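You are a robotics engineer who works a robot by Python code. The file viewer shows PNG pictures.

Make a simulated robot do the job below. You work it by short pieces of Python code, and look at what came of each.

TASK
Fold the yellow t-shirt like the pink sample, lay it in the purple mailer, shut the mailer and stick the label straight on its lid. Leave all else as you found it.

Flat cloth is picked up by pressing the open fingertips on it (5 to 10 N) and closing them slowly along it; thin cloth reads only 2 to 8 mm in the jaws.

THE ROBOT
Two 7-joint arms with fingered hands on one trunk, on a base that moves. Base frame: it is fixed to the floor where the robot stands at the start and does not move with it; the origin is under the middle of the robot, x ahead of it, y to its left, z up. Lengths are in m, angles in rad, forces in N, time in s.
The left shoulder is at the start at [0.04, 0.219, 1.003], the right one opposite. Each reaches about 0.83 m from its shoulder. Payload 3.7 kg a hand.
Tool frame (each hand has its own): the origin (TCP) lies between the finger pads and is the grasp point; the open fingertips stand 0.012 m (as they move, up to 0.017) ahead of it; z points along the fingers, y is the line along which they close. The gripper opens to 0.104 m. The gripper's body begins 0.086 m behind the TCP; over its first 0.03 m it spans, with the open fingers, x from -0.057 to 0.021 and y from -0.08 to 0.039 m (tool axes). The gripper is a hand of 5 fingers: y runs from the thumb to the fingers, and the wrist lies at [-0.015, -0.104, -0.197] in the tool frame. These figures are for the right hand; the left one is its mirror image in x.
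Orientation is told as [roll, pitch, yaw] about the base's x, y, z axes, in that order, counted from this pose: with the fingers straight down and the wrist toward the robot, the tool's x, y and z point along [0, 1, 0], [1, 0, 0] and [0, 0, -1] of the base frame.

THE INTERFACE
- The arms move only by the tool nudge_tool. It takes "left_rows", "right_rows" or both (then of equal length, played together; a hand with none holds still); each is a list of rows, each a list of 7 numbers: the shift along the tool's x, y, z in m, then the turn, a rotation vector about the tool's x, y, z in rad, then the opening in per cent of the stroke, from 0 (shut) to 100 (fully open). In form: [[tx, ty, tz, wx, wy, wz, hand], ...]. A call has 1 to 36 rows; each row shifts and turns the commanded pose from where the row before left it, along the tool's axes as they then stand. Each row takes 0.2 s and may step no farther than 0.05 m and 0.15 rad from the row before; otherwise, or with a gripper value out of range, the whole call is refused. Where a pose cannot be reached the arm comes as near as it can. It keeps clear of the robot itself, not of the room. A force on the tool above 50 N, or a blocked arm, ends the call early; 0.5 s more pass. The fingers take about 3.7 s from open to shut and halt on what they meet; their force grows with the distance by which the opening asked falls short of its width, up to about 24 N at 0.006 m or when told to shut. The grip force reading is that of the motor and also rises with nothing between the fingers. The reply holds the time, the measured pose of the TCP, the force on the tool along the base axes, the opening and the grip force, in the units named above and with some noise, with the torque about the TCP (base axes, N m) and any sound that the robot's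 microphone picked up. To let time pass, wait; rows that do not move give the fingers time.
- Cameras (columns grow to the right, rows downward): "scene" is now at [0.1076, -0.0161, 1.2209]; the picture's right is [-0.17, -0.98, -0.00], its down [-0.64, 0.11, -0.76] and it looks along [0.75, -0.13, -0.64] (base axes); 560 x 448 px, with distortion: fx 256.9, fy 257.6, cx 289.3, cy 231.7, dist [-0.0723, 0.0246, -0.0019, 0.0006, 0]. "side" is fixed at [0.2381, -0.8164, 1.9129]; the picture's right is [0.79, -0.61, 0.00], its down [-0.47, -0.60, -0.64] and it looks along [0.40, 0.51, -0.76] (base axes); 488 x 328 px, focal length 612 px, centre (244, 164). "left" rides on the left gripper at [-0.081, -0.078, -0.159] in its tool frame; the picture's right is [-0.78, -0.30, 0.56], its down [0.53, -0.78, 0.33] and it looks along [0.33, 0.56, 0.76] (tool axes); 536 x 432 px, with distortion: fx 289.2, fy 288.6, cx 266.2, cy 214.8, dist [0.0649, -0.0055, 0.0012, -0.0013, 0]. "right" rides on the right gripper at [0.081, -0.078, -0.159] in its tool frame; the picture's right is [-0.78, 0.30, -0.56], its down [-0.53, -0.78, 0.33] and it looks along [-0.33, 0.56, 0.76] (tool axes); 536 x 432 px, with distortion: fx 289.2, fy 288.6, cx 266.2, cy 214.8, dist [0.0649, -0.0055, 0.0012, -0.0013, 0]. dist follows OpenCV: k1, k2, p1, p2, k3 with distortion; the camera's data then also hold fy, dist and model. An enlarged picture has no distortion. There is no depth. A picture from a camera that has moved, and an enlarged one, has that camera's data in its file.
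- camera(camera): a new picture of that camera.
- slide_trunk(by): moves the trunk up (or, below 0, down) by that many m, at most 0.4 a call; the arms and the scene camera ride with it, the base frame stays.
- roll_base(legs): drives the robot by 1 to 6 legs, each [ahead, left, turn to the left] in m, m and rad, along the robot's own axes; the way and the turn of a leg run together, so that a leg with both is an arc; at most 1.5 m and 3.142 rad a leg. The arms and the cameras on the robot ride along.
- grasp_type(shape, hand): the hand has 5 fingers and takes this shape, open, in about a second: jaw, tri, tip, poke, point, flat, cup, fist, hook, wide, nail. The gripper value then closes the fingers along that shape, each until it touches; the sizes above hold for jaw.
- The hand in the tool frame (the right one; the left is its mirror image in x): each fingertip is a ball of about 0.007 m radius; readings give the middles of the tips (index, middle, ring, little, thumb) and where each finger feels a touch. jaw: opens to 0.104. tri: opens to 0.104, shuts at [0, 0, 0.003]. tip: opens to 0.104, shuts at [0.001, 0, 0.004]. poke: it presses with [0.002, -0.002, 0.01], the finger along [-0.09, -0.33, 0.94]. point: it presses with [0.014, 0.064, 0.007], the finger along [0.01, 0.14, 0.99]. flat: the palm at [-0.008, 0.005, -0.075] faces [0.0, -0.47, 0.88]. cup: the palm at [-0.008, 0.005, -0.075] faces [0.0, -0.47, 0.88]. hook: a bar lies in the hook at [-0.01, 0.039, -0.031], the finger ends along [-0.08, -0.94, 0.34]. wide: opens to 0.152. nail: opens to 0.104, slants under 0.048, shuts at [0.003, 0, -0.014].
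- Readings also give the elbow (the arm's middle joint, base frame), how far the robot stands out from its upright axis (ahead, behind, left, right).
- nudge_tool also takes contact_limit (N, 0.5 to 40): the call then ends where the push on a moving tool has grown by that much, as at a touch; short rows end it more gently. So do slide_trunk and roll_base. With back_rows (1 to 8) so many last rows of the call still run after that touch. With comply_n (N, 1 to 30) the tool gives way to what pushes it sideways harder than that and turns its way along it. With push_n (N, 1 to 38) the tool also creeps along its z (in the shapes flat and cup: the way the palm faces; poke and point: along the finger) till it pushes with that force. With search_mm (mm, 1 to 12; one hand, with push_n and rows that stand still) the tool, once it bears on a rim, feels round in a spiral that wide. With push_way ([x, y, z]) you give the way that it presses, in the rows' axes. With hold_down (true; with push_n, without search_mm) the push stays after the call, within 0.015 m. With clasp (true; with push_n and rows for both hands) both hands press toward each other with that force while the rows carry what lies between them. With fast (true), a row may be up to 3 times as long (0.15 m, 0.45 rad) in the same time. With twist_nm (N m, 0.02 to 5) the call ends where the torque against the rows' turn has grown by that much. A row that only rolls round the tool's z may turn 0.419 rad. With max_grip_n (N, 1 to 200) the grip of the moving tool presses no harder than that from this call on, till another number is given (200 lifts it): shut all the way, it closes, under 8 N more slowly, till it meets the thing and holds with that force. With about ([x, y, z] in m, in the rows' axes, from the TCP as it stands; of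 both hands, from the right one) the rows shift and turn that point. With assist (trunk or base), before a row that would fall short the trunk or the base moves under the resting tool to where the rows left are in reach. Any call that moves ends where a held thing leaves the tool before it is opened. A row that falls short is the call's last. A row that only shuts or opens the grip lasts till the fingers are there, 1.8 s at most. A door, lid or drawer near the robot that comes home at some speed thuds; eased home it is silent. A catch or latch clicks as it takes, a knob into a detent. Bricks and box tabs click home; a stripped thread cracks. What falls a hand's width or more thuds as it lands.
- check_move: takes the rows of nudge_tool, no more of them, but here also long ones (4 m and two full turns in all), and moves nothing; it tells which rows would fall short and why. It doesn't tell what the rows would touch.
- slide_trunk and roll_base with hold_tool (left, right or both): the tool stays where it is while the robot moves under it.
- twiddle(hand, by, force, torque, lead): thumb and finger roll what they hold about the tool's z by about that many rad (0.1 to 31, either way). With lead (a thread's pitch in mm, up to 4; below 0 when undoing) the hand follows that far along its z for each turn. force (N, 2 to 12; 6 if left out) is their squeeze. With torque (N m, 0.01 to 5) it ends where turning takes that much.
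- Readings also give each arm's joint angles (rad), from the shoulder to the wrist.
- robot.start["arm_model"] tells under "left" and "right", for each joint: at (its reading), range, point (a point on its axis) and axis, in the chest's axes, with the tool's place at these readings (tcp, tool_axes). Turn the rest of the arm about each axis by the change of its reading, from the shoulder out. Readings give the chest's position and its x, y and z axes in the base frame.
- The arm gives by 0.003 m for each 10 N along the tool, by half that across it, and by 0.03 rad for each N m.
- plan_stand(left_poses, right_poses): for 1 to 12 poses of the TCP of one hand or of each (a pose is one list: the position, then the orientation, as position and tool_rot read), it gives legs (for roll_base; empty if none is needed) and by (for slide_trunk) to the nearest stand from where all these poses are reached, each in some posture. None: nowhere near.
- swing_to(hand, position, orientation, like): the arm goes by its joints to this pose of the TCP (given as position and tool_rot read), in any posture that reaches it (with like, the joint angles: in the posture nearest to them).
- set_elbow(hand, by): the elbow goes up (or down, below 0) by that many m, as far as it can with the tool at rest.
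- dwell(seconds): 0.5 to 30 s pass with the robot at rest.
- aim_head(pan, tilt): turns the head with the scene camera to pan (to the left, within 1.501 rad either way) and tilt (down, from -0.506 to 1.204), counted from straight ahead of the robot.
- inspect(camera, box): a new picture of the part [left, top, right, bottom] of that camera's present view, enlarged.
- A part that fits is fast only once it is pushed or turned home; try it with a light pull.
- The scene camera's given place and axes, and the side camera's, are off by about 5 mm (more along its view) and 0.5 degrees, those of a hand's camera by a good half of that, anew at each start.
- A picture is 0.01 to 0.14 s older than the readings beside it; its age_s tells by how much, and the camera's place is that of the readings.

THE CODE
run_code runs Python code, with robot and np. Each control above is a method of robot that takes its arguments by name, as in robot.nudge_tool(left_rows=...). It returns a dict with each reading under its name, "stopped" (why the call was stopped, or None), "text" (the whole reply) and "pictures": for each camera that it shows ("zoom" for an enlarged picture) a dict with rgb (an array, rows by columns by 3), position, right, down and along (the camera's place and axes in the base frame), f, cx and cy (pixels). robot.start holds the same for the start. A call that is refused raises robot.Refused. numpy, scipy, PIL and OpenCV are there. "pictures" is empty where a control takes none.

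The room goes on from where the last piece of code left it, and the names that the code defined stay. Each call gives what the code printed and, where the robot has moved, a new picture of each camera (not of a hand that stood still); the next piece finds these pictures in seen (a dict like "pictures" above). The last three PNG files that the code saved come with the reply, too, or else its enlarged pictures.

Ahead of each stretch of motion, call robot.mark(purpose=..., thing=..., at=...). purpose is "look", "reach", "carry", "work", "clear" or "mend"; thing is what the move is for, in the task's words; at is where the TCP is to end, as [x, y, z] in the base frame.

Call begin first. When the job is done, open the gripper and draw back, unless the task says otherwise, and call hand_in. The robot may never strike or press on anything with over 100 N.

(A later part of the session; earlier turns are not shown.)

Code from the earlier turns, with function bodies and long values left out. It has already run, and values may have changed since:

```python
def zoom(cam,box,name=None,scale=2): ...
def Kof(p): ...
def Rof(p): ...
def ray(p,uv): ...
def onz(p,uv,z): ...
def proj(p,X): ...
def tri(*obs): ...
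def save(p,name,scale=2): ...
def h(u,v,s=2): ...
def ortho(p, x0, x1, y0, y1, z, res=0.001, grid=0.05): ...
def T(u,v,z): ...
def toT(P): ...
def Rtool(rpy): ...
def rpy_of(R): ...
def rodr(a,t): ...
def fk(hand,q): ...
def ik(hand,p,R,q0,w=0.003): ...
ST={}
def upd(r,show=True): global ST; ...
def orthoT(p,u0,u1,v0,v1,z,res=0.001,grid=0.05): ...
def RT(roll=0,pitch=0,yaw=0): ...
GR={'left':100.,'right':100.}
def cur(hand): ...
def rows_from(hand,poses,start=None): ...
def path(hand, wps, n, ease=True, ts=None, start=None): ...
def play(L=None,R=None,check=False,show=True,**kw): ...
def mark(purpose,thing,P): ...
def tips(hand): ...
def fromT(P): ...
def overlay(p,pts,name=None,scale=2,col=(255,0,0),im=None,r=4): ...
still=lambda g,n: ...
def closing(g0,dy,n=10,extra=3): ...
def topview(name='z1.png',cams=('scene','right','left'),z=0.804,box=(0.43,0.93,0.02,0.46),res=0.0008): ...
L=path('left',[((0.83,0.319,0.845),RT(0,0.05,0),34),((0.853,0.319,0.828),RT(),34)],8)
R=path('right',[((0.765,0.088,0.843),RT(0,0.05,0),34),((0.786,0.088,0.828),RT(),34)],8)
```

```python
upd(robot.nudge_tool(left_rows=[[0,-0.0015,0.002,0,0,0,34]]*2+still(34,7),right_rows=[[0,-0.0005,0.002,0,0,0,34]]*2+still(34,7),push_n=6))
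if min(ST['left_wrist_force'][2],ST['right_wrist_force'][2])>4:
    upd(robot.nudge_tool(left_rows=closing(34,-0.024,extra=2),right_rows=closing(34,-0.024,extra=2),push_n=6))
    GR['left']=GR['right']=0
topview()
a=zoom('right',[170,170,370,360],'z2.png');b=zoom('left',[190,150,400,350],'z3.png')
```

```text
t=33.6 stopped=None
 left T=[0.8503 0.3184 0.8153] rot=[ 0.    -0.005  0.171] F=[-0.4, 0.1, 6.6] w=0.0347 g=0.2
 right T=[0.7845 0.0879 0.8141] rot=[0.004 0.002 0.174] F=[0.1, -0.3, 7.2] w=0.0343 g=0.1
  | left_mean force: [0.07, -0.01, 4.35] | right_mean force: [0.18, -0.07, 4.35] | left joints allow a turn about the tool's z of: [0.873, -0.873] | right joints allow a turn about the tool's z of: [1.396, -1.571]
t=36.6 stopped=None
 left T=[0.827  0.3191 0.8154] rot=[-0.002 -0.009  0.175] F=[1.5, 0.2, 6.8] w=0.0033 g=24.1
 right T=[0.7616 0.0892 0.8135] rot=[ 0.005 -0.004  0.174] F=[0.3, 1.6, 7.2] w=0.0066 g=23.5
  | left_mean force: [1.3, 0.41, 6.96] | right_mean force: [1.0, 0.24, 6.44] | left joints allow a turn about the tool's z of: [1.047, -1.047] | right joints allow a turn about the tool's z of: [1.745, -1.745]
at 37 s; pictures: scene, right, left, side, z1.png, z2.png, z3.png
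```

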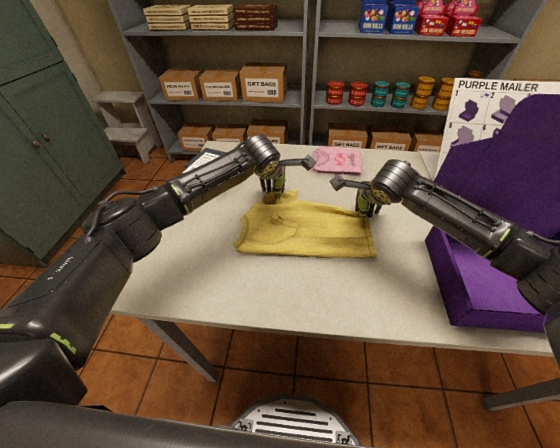

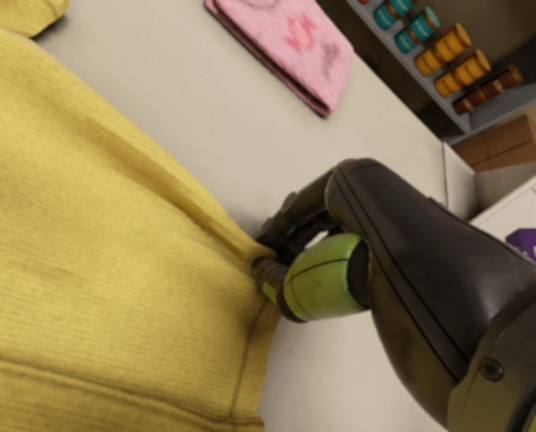

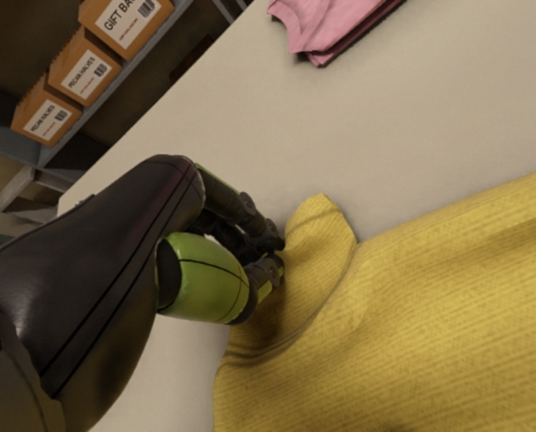

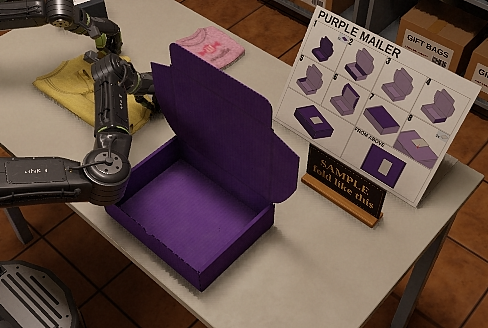

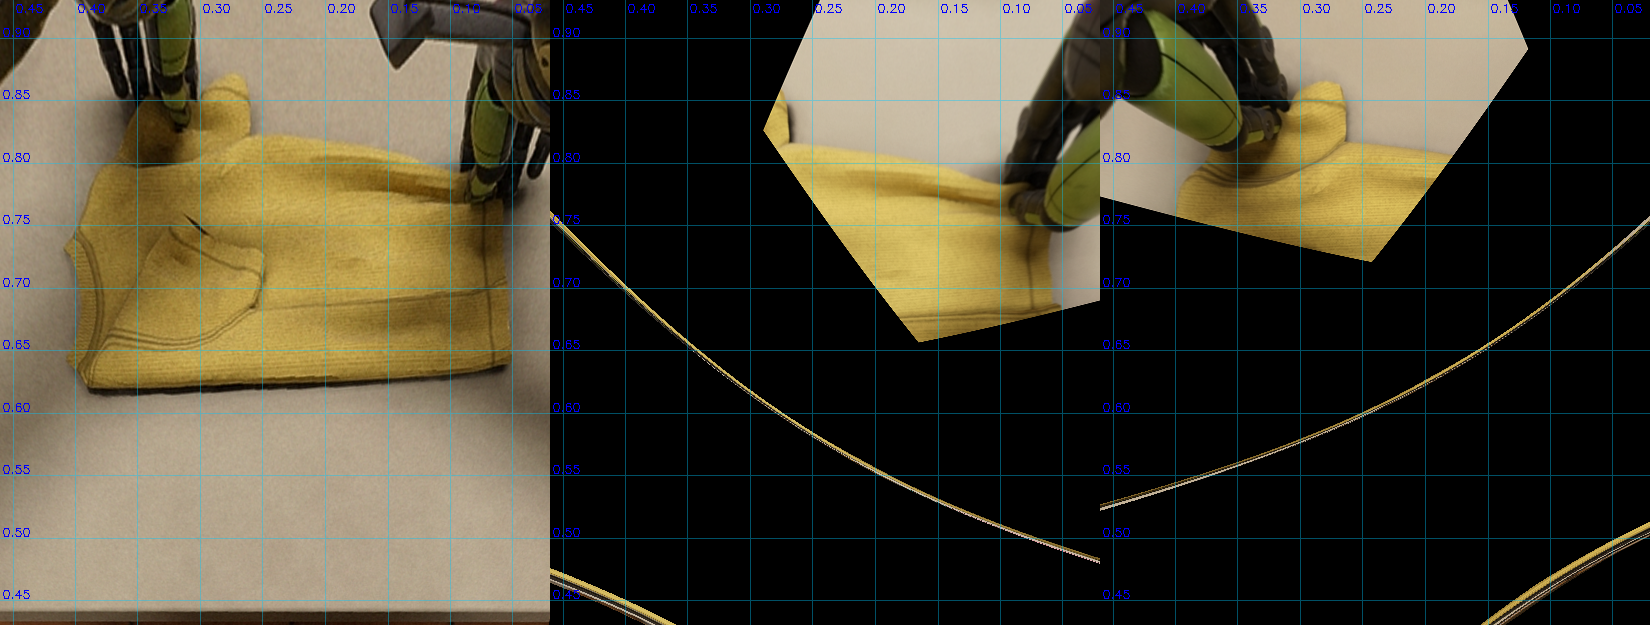

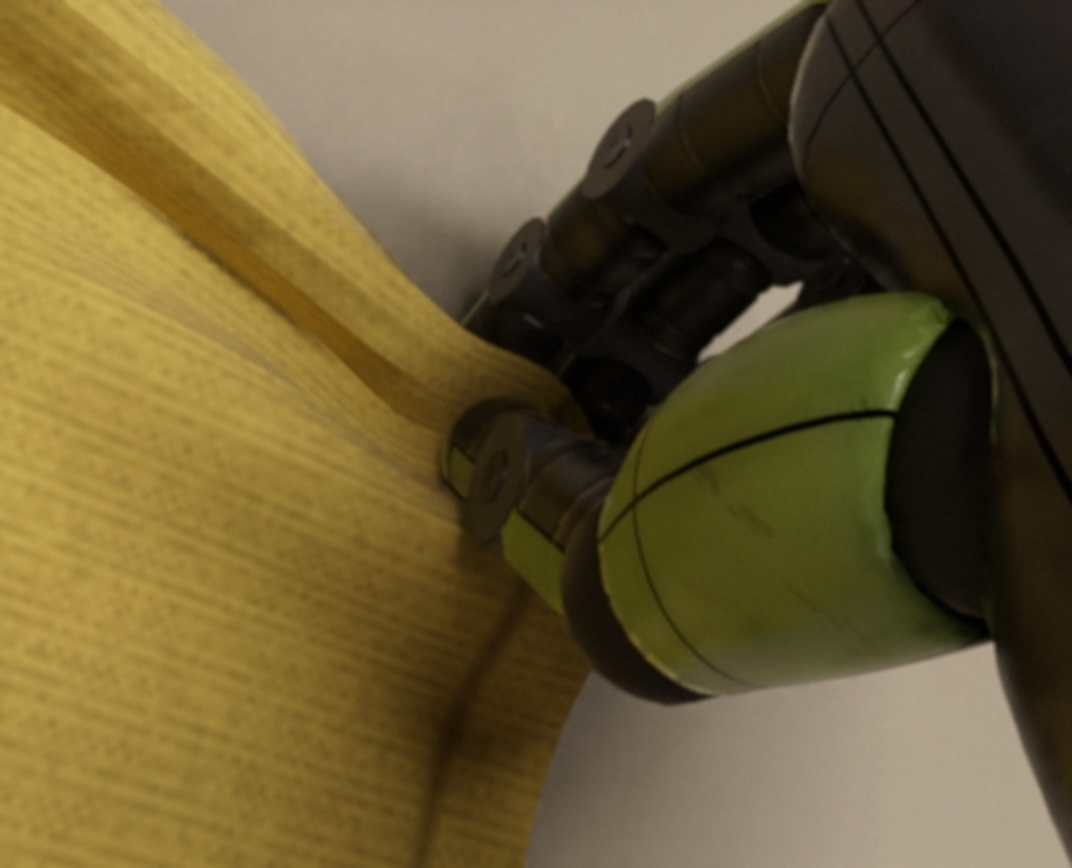

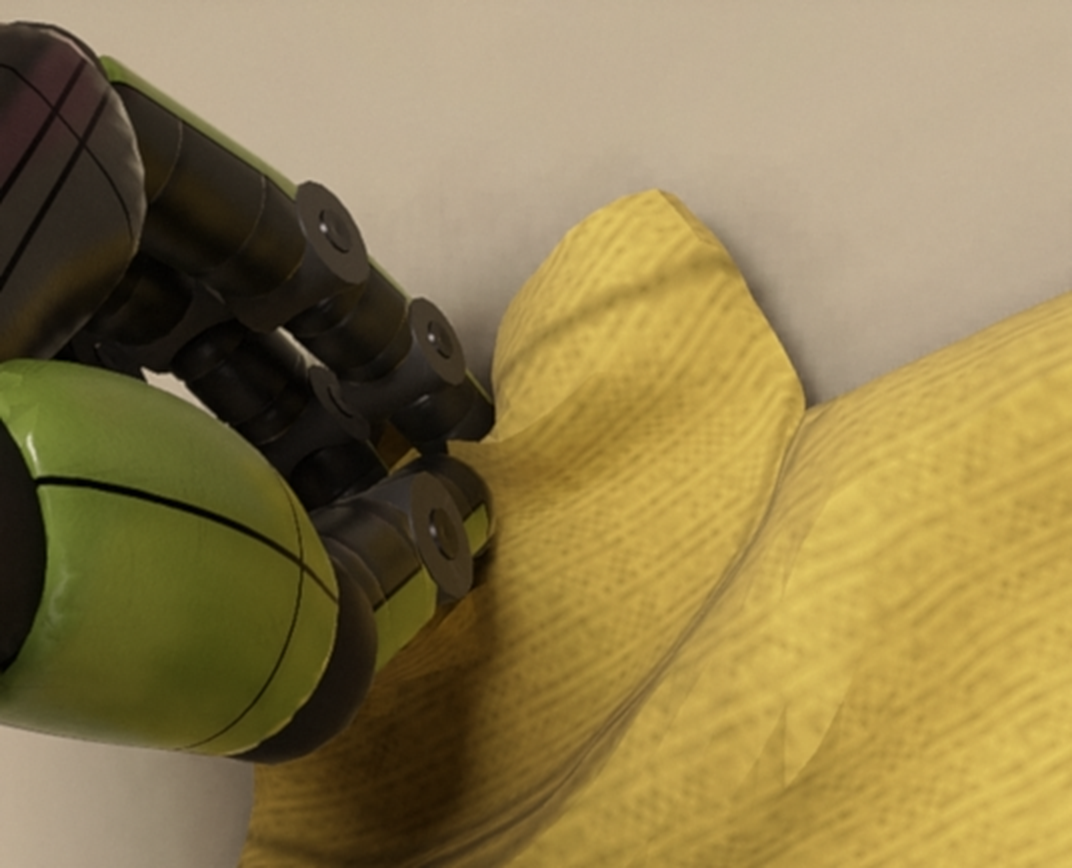

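```python
L=path('left',[((0.818,0.319,0.858),RT(0,-0.08,0),0),((0.775,0.318,0.884),RT(0,-0.27,0),0)],10,ts=[0.5,1])
R=path('right',[((0.768,0.089,0.826),RT(0,-0.08,0),0),((0.770,0.089,0.836),RT(0,-0.27,0),0)],10,ts=[0.5,1])
mark('work','yellow t-shirt',(0.68,0.317,0.836))
play(L,R)
print(toT(ST['left_elbow']),toT(ST['right_elbow']))
topview()
a=zoom('scene',[215,150,395,305],'z2.png')
```

```text
t=39.2 stopped=None
 left T=[0.7748 0.3187 0.8795] rot=[-0.002 -0.262  0.178] F=[0.3, 0.0, -0.1] w=0.0030 g=24.0
 right T=[0.769  0.0882 0.8318] rot=[-0.002 -0.267  0.173] F=[0.1, 0.4, -0.3] w=0.0040 g=24.0
  | left joints allow a turn about the tool's z of: [2.269, -2.094] | right joints allow a turn about the tool's z of: [2.269, -2.443]
[0.465  0.58   1.0071] [ 0.4431 -0.1648  0.9862]
at 39 s; pictures: scene, right, left, side, z1.png, z2.png
```

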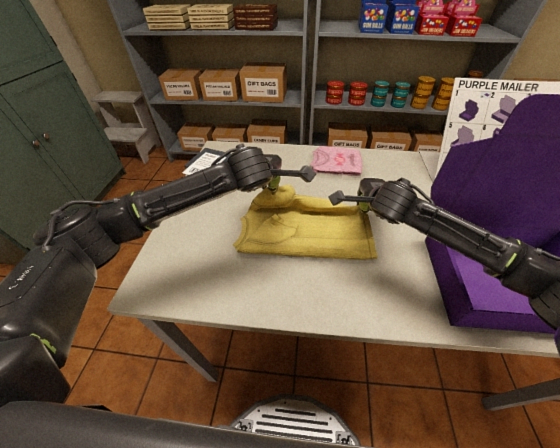

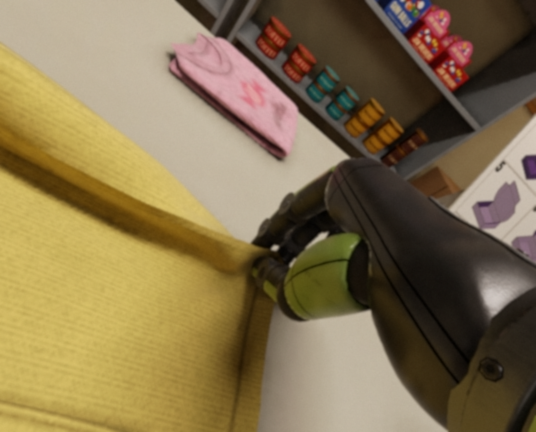

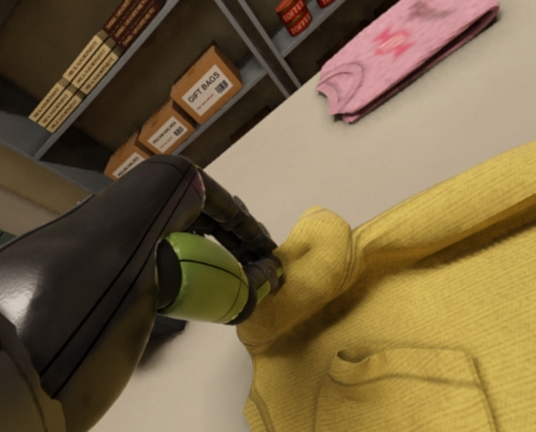

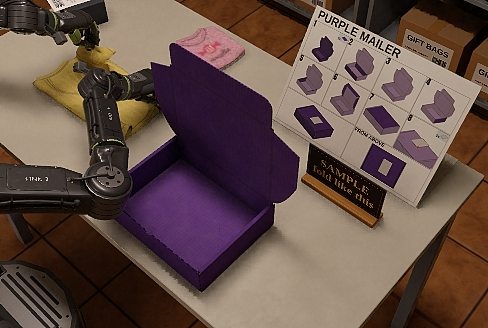

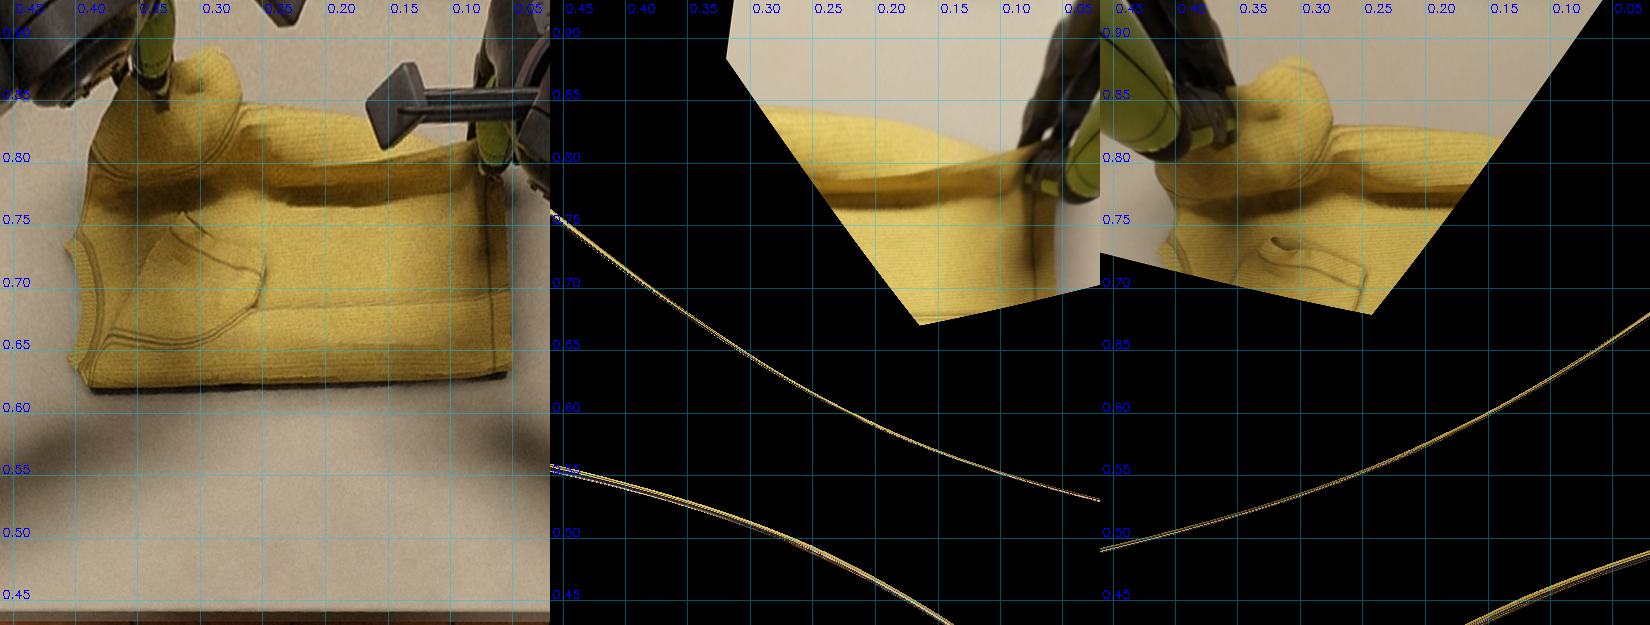

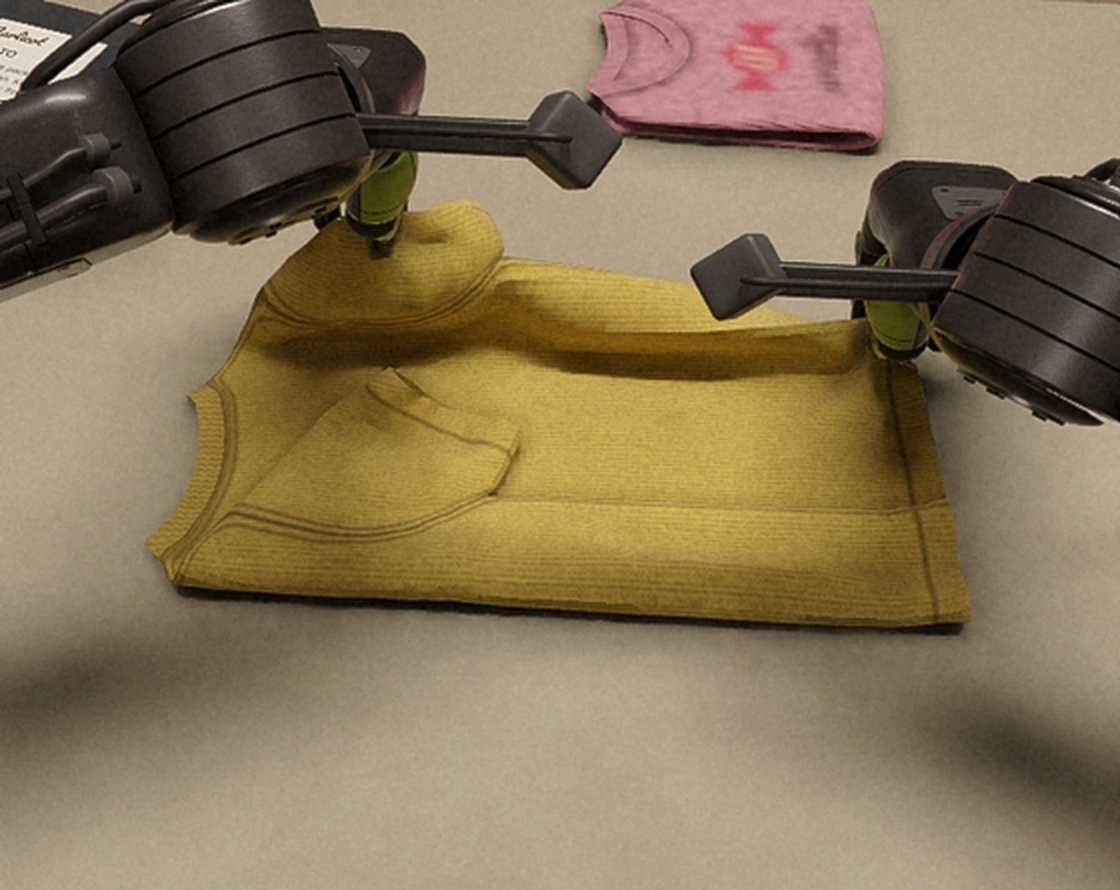

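```python
L=path('left',[((0.735,0.317,0.886),RT(0,-0.4,0),0),((0.695,0.316,0.868),RT(0,-0.52,0),0),((0.674,0.316,0.842),RT(0,-0.62,0),0)],13,ts=[0.35,0.7,1])
R=path('right',[((0.764,0.088,0.836),RT(0,-0.4,0),0),((0.757,0.088,0.834),RT(0,-0.52,0),0),((0.752,0.088,0.829),RT(0,-0.62,0),0)],13,ts=[0.35,0.7,1])
play(L,R)
print(toT(ST['left_elbow']),toT(ST['right_elbow']))
topview()
a=zoom('scene',[215,150,395,305],'z2.png')
b=zoom('side',[10,20,170,150],'z3.png')
```

```text
t=42.3 stopped=None
 left T=[0.6741 0.3164 0.843 ] rot=[ 0.002 -0.616  0.173] F=[0.2, -0.5, -0.1] w=0.0030 g=24.0
 right T=[0.7516 0.0881 0.8288] rot=[ 0.    -0.616  0.176] F=[0.0, 0.8, 0.0] w=0.0040 g=23.8
  | left joints allow a turn about the tool's z of: [1.571, -1.571] | right joints allow a turn about the tool's z of: [2.443, -1.571]
[0.4077 0.6172 0.9449] [ 0.4075 -0.1826  0.949 ]
at 42 s; pictures: scene, right, left, side, z1.png, z2.png, z3.png
```

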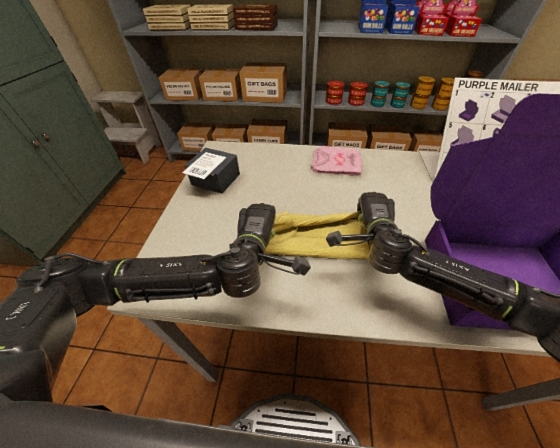

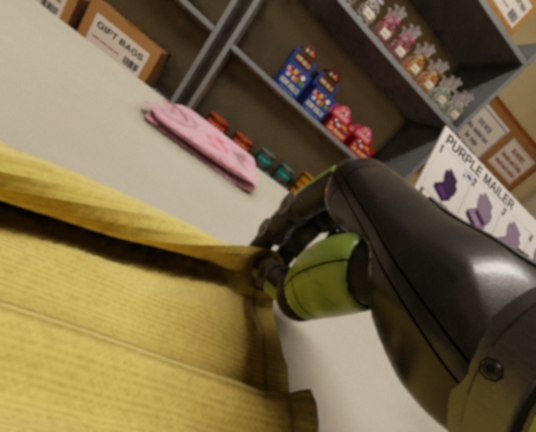

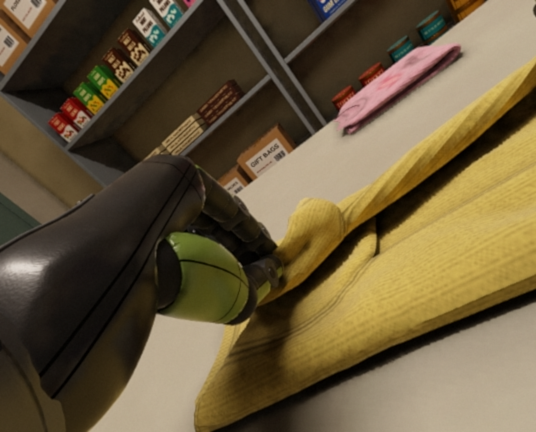

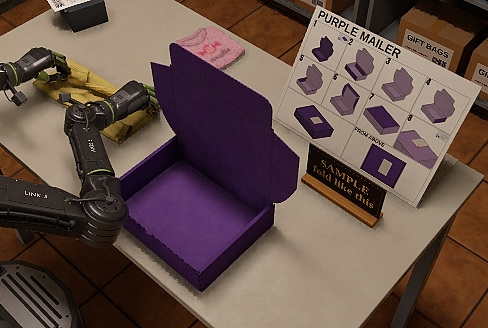

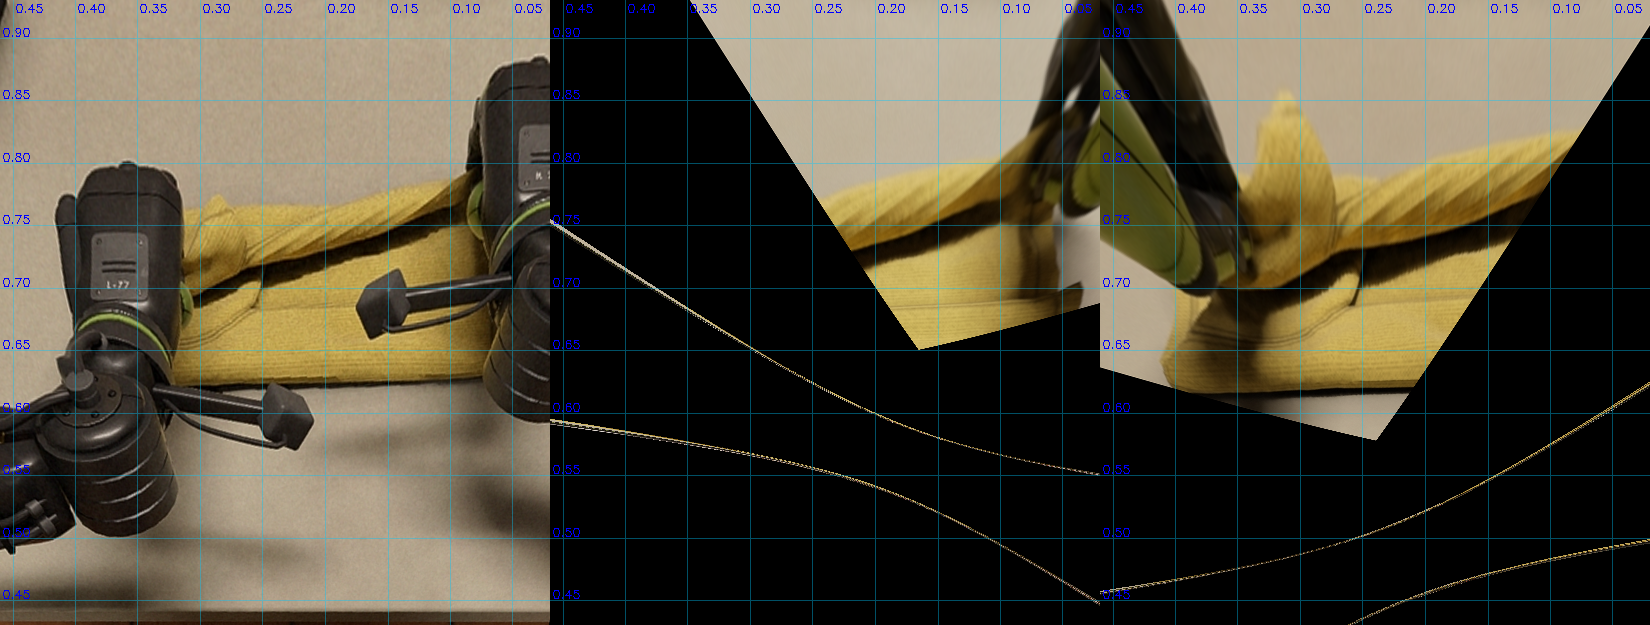

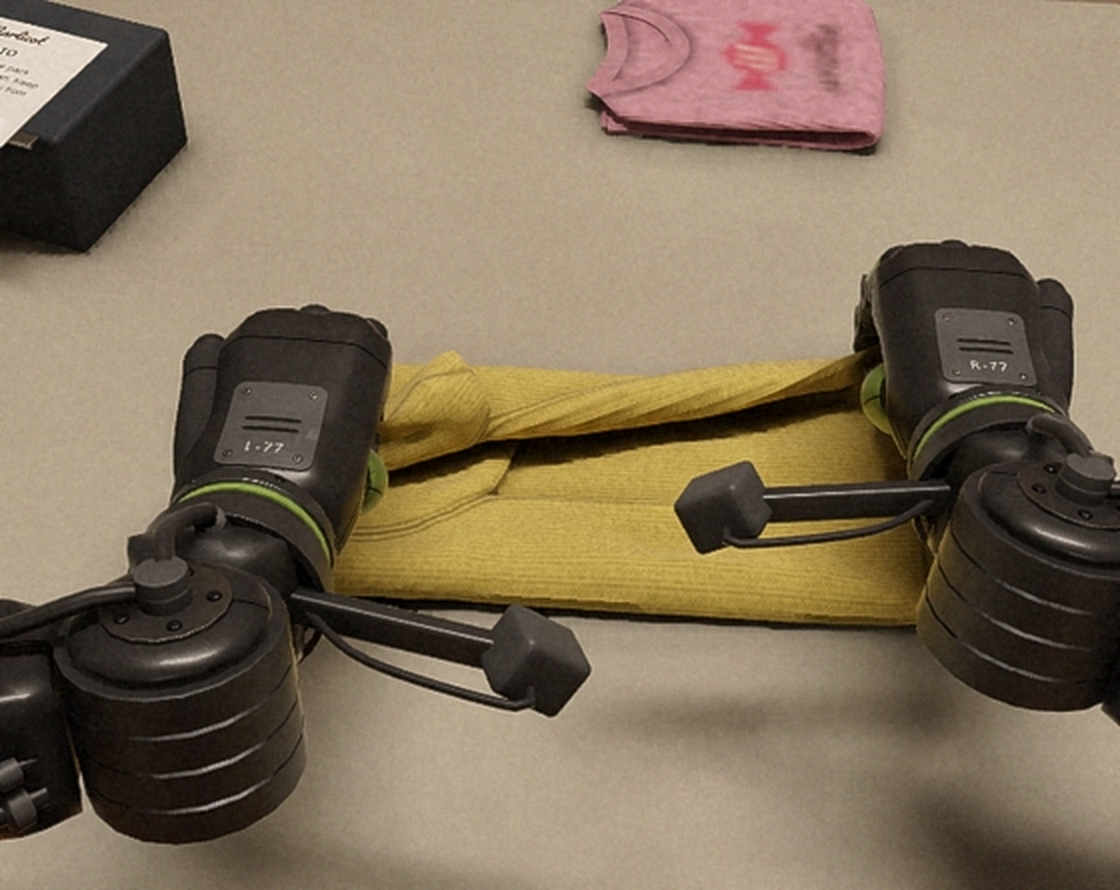

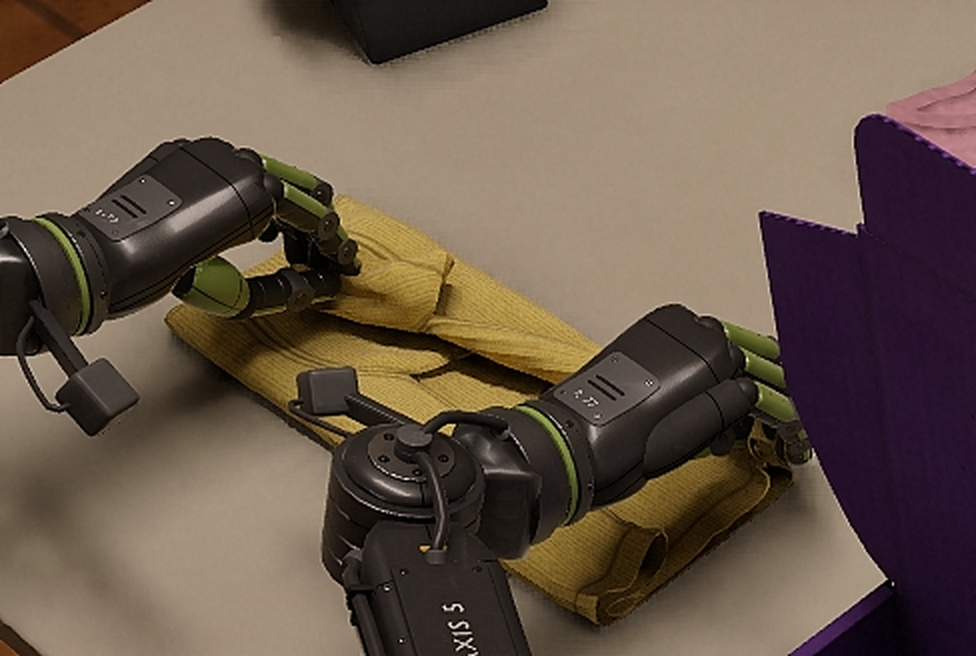

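```python
L=path('left',[((0.666,0.315,0.842),RT(0,-0.55,0),14),((0.640,0.315,0.845),RT(0,-0.4,0),30),((0.605,0.32,0.865),RT(0,-0.2,0),34)],12,ts=[0.3,0.65,1])
R=path('right',[((0.744,0.090,0.833),RT(0,-0.55,0),14),((0.716,0.090,0.838),RT(0,-0.4,0),30),((0.675,0.088,0.865),RT(0,-0.2,0),34)],12,ts=[0.3,0.65,1])
mark('clear','yellow t-shirt',(0.605,0.32,0.865))
play(L,R)
print(toT(ST['left_elbow']),toT(ST['right_elbow']))
topview()
a=zoom('scene',[215,150,395,305],'z2.png')
b=zoom('side',[10,20,170,150],'z3.png')
```

```text
t=45.1 stopped=None
 left T=[0.6043 0.3193 0.8646] rot=[ 0.    -0.206  0.174] F=[0.0, -0.1, -0.1] w=0.0350 g=0.1
 right T=[0.6754 0.0877 0.8654] rot=[ 0.    -0.203  0.174] F=[0.1, 0.2, 0.1] w=0.0340 g=0.2
  | left joints allow a turn about the tool's z of: [4.363, -0.349] | right joints allow a turn about the tool's z of: [1.745, -4.014]
[0.4243 0.6197 0.9759] [ 0.4225 -0.1955  0.995 ]
at 45 s; pictures: scene, right, left, side, z1.png, z2.png, z3.png
```

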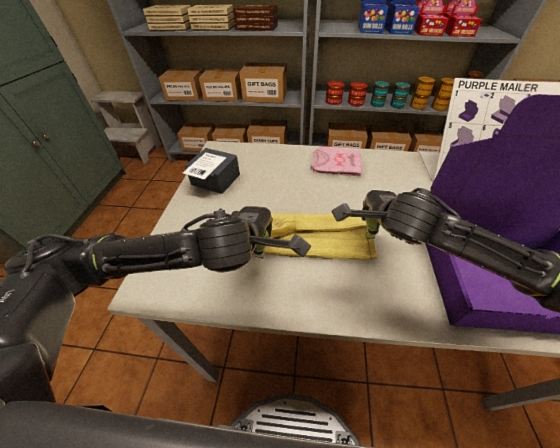

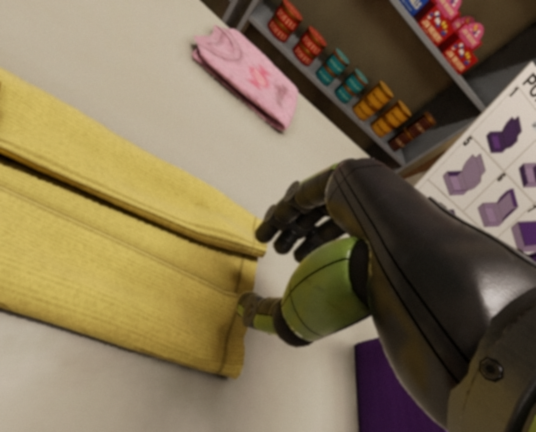

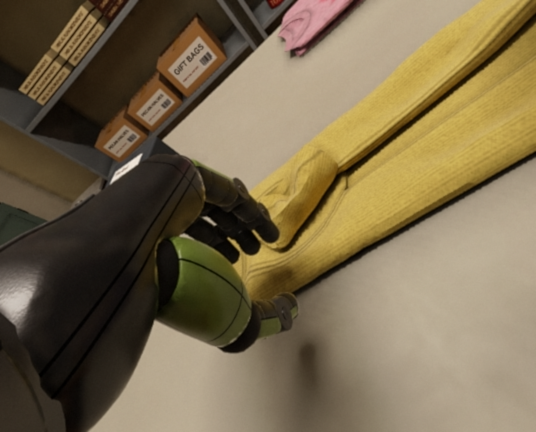

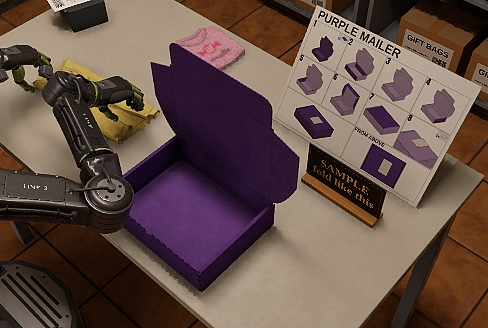

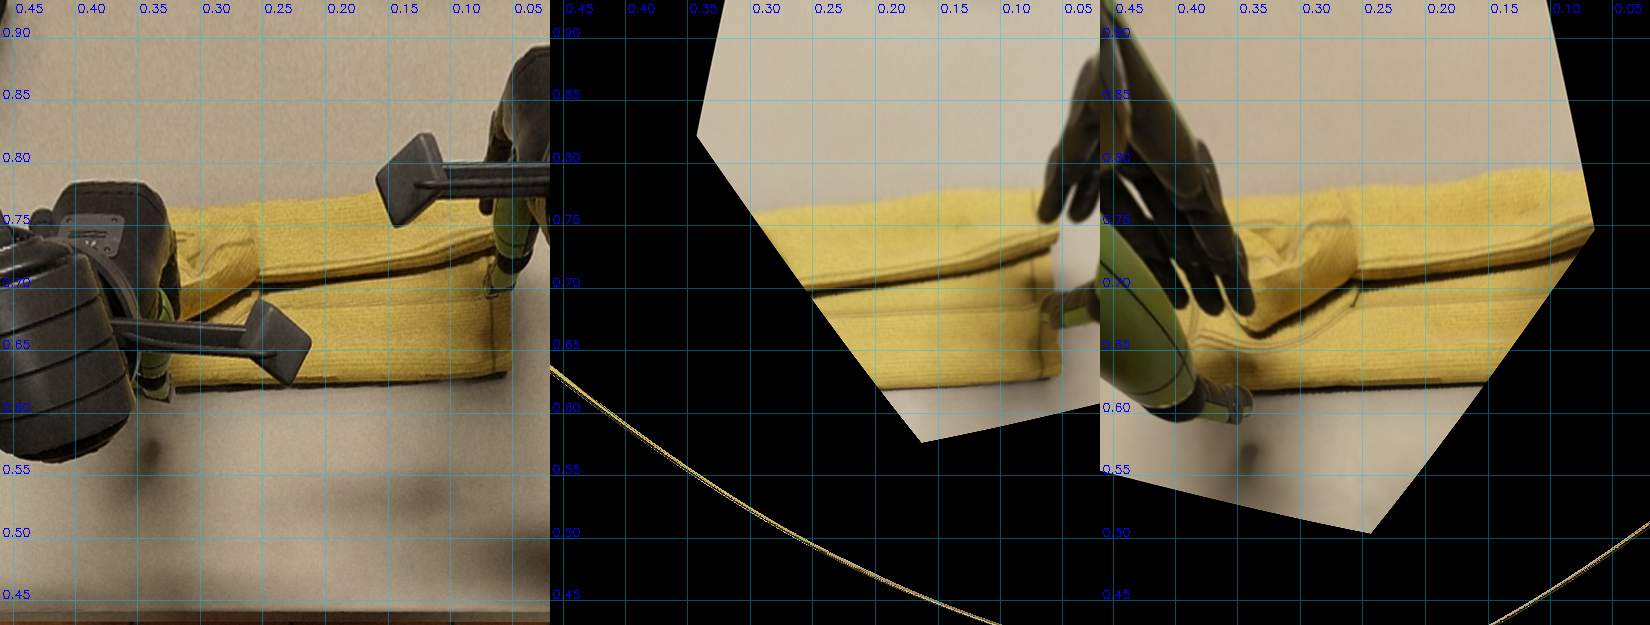

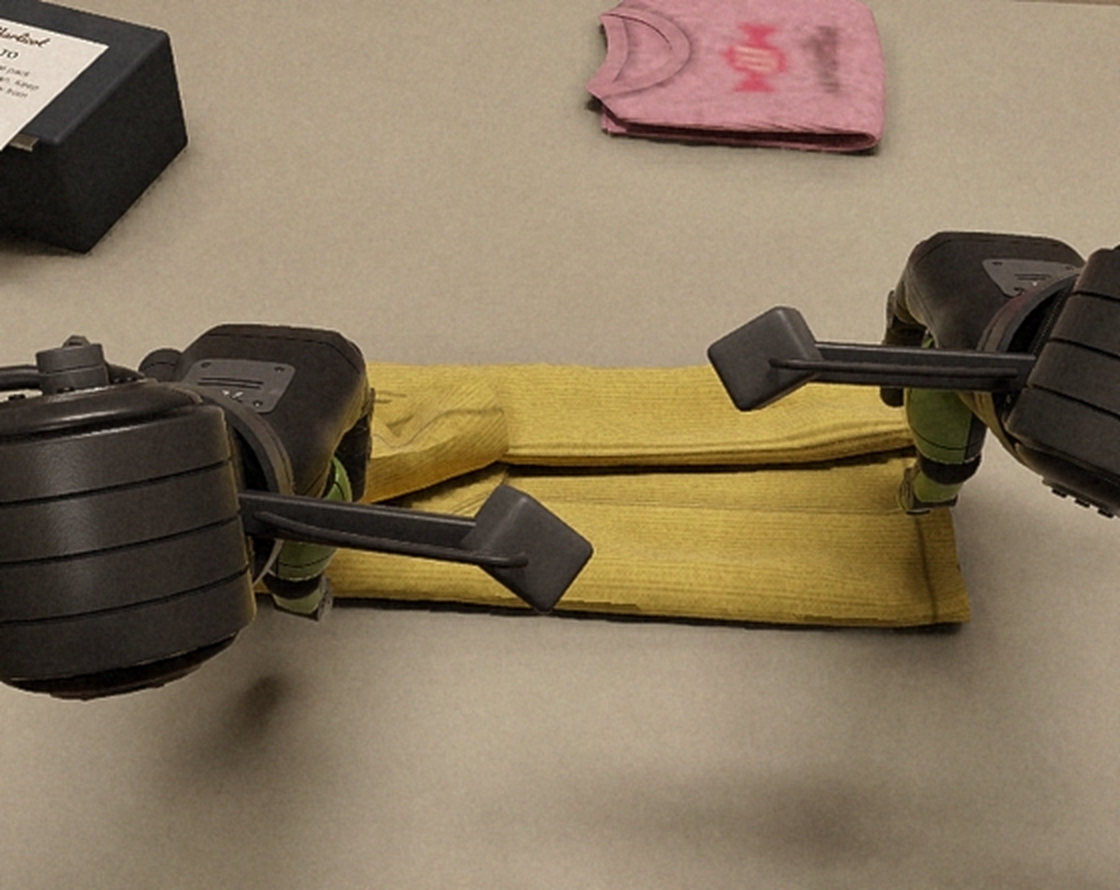

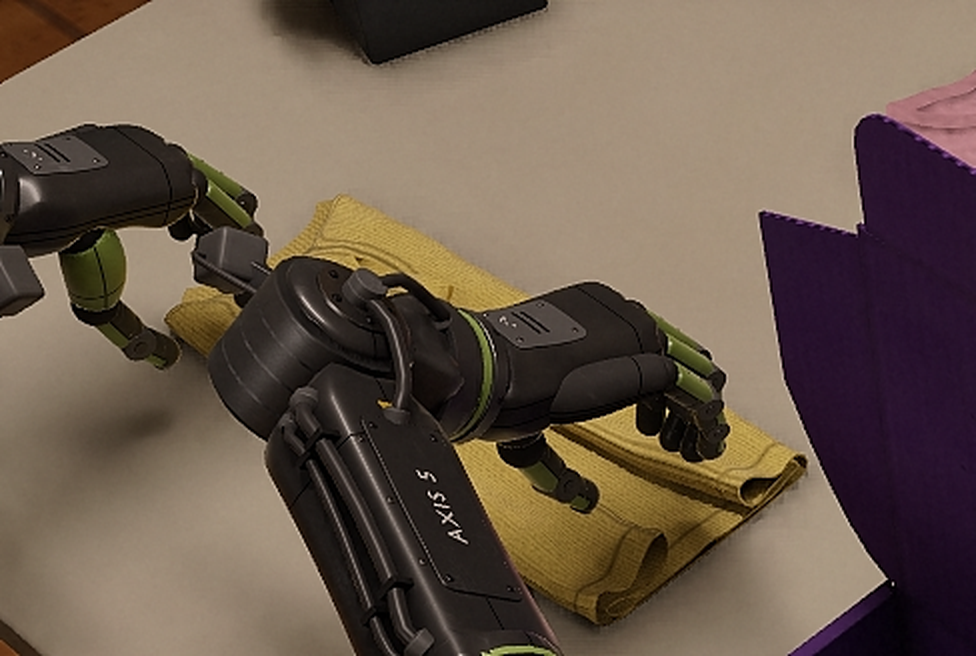

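```python
c1=zoom('left',[220,120,380,280],'z1.png')
c2=zoom('side',[45,45,115,95],'z2.png')
c3=zoom('scene',[255,200,325,255],'z3.png')
```

```text
at 45 s; pictures: z1.png, z2.png, z3.png
```

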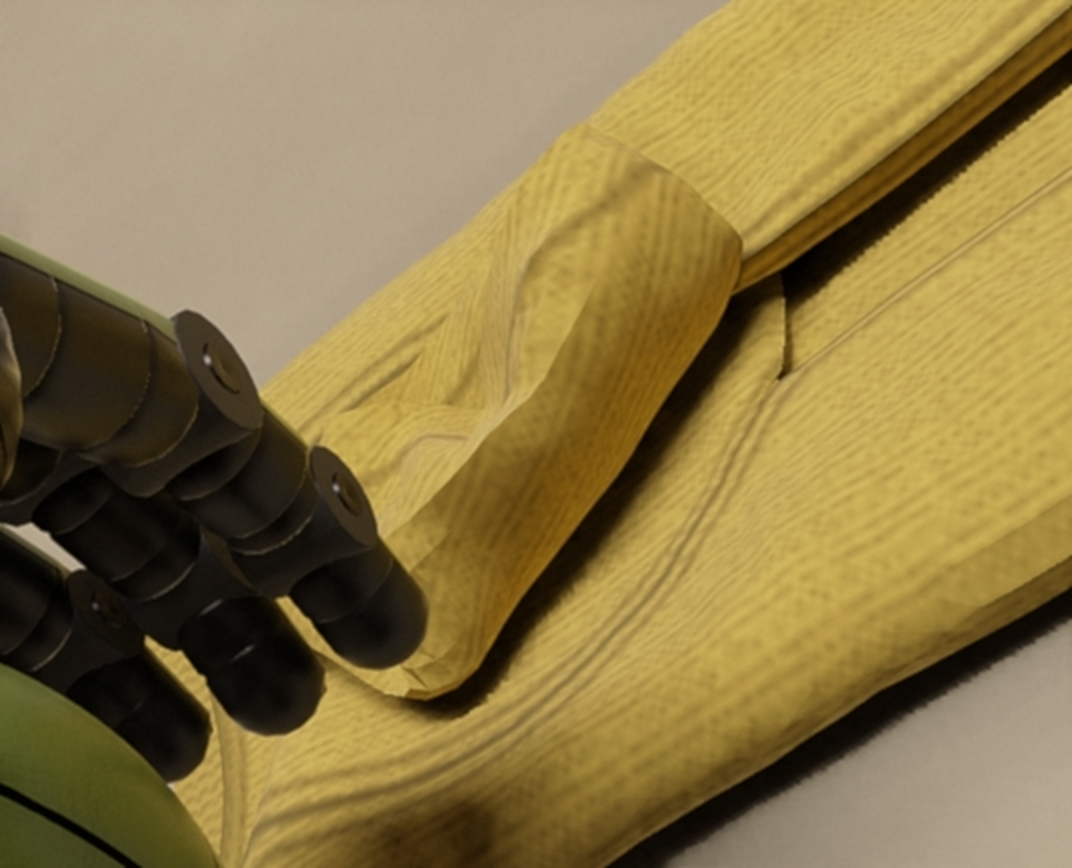

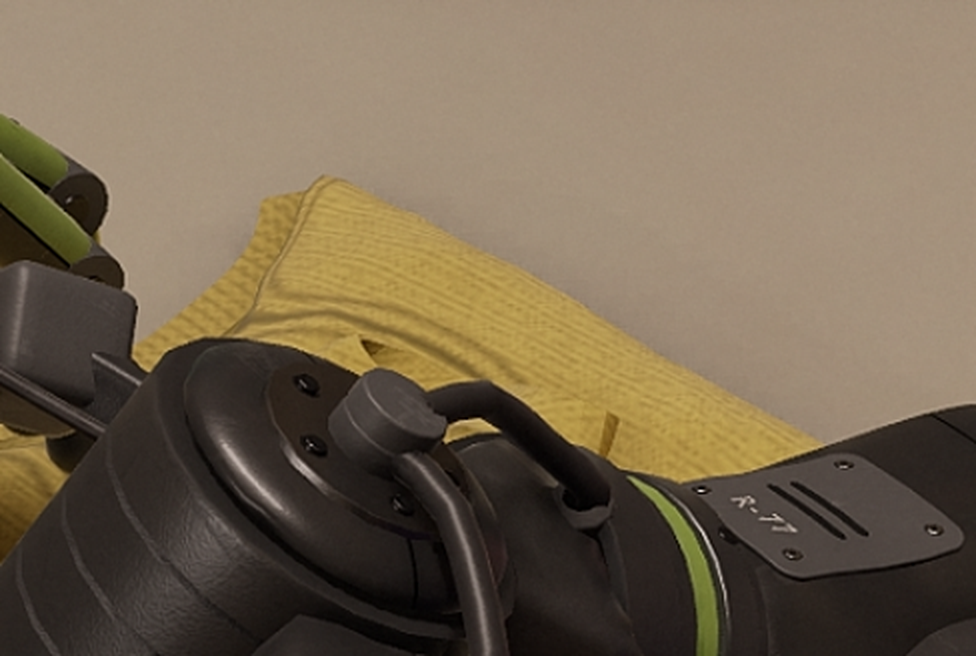

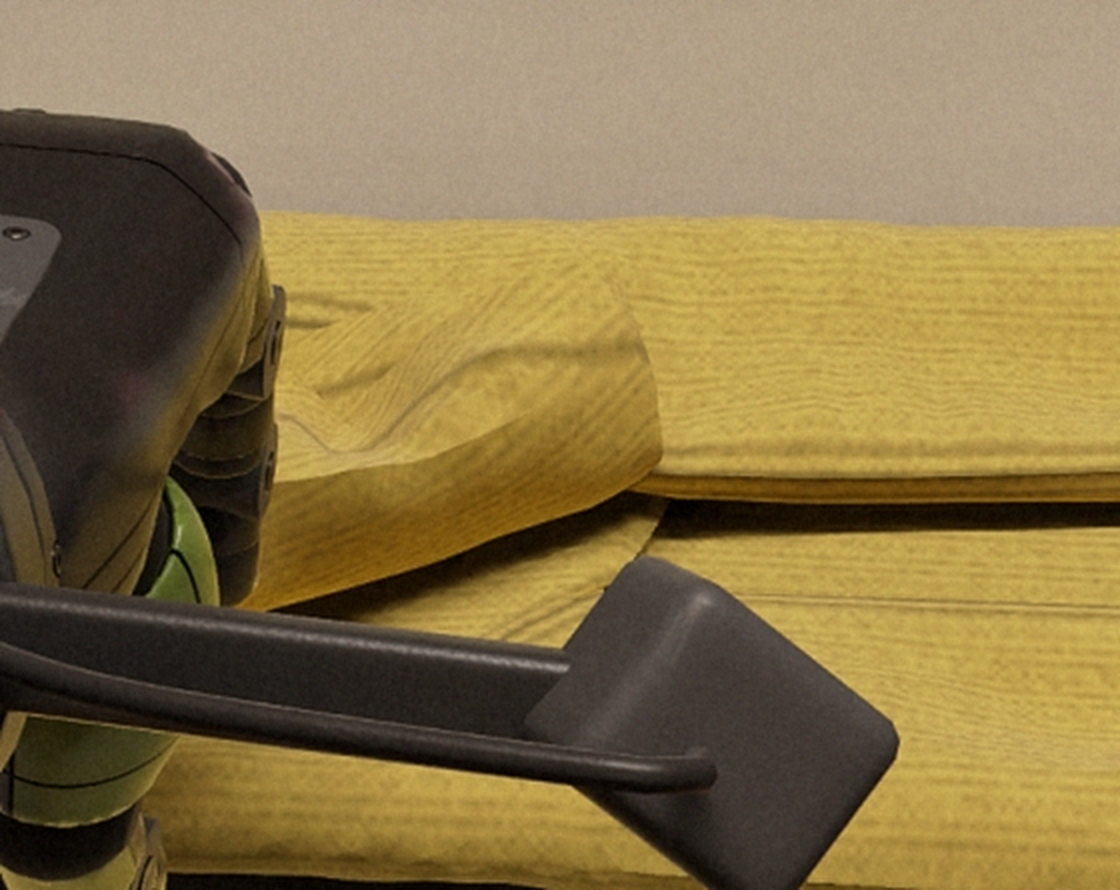

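```python
for k,obs in {'cuff corner':[(c1,h(587,125)),(c3,h(590,240)),(c2,h(610,411))],'fold right':[(c1,h(741,250)),(c3,h(662,455))],'pit':[(c1,h(735,293)),(c3,h(640,492))],'valley':[(c1,h(500,405)),(c3,h(375,455))],'stitch end':[(c1,h(655,165)),(c3,h(640,355))],'near sleeve':[(c1,h(780,272)),(c3,h(668,502))]}.items():
    X,e=tri(*obs); print(k,toT(X),e)
print(toT(onz(c2,h(360,335),0.825)),toT(onz(c2,h(610,411),0.825)),toT(onz(c2,h(325,176),0.808)),toT(onz(c2,h(262,200),0.805)),toT(onz(c2,h(800,435),0.81)))
print(toT(onz(c1,h(410,695),0.815)))
```

```text
cuff corner [0.7181 0.2629 0.8432] [0.0019, 0.0041, 0.0057]
fold right [0.6962 0.2524 0.8225] [0.0012, 0.0012]
pit [0.6807 0.2553 0.8302] [0.0018, 0.0018]
valley [0.6676 0.2927 0.8499] [0.0001, 0.0001]
stitch end [0.6893 0.2551 0.8527] [0.0004, 0.0004]
near sleeve [0.6871 0.2498 0.8219] [0.0004, 0.0004]
[0.7033 0.3313 0.825 ] [0.7228 0.2754 0.825 ] [0.739  0.3956 0.808 ] [0.7271 0.4026 0.805 ] [0.7529 0.2564 0.81  ]
[0.659  0.3378 0.815 ]
at 45 s; pictures: none, as the robot has not moved
```

```python
Rk=RT(0,0.45,0)
L=path('left',[((0.66,0.295,0.895),RT(0,0.2,0),60),((0.708,0.284,0.878),Rk,70),((0.708,0.282,0.851),Rk,70),((0.665,0.283,0.853),Rk,70),((0.615,0.287,0.858),RT(0,0.42,0),70),((0.60,0.30,0.885),RT(0,0.3,-0.1),66)],30,ts=[0.2,0.36,0.48,0.68,0.87,1],ease=False)
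R=path('right',[((0.60,0.05,0.93),RT(0,-0.2,0.05),34),((0.52,-0.09,0.99),RT(0,-0.3,0.2),34)],22)
R=R+[R[-1]]*8
play(L,R,check=True)
mark('mend','yellow t-shirt sleeve',(0.60,0.30,0.885))
play(L,R)
print(toT(ST['left_elbow']),toT(ST['right_elbow']))
topview(cams=('scene','left','side'))
b=zoom('side',[10,20,170,150],'z3.png')
```

```text
right hand would fall short: row 13, 14, 15, 16, 18 (row 13: joint 4 at its end (1 is at the shoulder); short by 0.007 m and 0.0 rad; the last pose is in reach with the trunk moved by -0.05 m; with assist the robot looks for a place from which the rows are in reach)
left fingertips at the last pose, as now bent (base frame): [[0.561, 0.396, 0.873], [0.56, 0.413, 0.873], [0.56, 0.43, 0.877], [0.565, 0.445, 0.888], [0.514, 0.398, 0.889]]
right fingertips at the last pose, as now bent (base frame): [[0.549, 0.018, 0.994], [0.555, 0.002, 0.994], [0.56, -0.014, 0.997], [0.564, -0.029, 1.009], [0.507, -0.006, 0.98]]
t=48.7 stopped=None
 left T=[0.7084 0.2825 0.8574] rot=[0.007 0.452 0.173] F=[-0.1, -0.3, -0.2] w=0.0709 g=0.1
 right T=[0.5687 0.0134 0.9564] rot=[ 0.005 -0.228  0.272] F=[0.1, 0.3, -0.1] w=0.0340 g=0.1
  | right hand out of reach, approached as far as the arm can: row 13 (row 13: joint 4 at its end (1 is at the shoulder); short by 0.007 m and 0.0 rad) | left joints allow a turn about the tool's z of: [1.396, -1.222] | right joints allow a turn about the tool's z of: [0.0, -4.189]
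[0.497  0.5021 1.02  ] [ 0.3303 -0.2847  1.057 ]
at 49 s; pictures: scene, right, left, side, z1.png, z3.png
```

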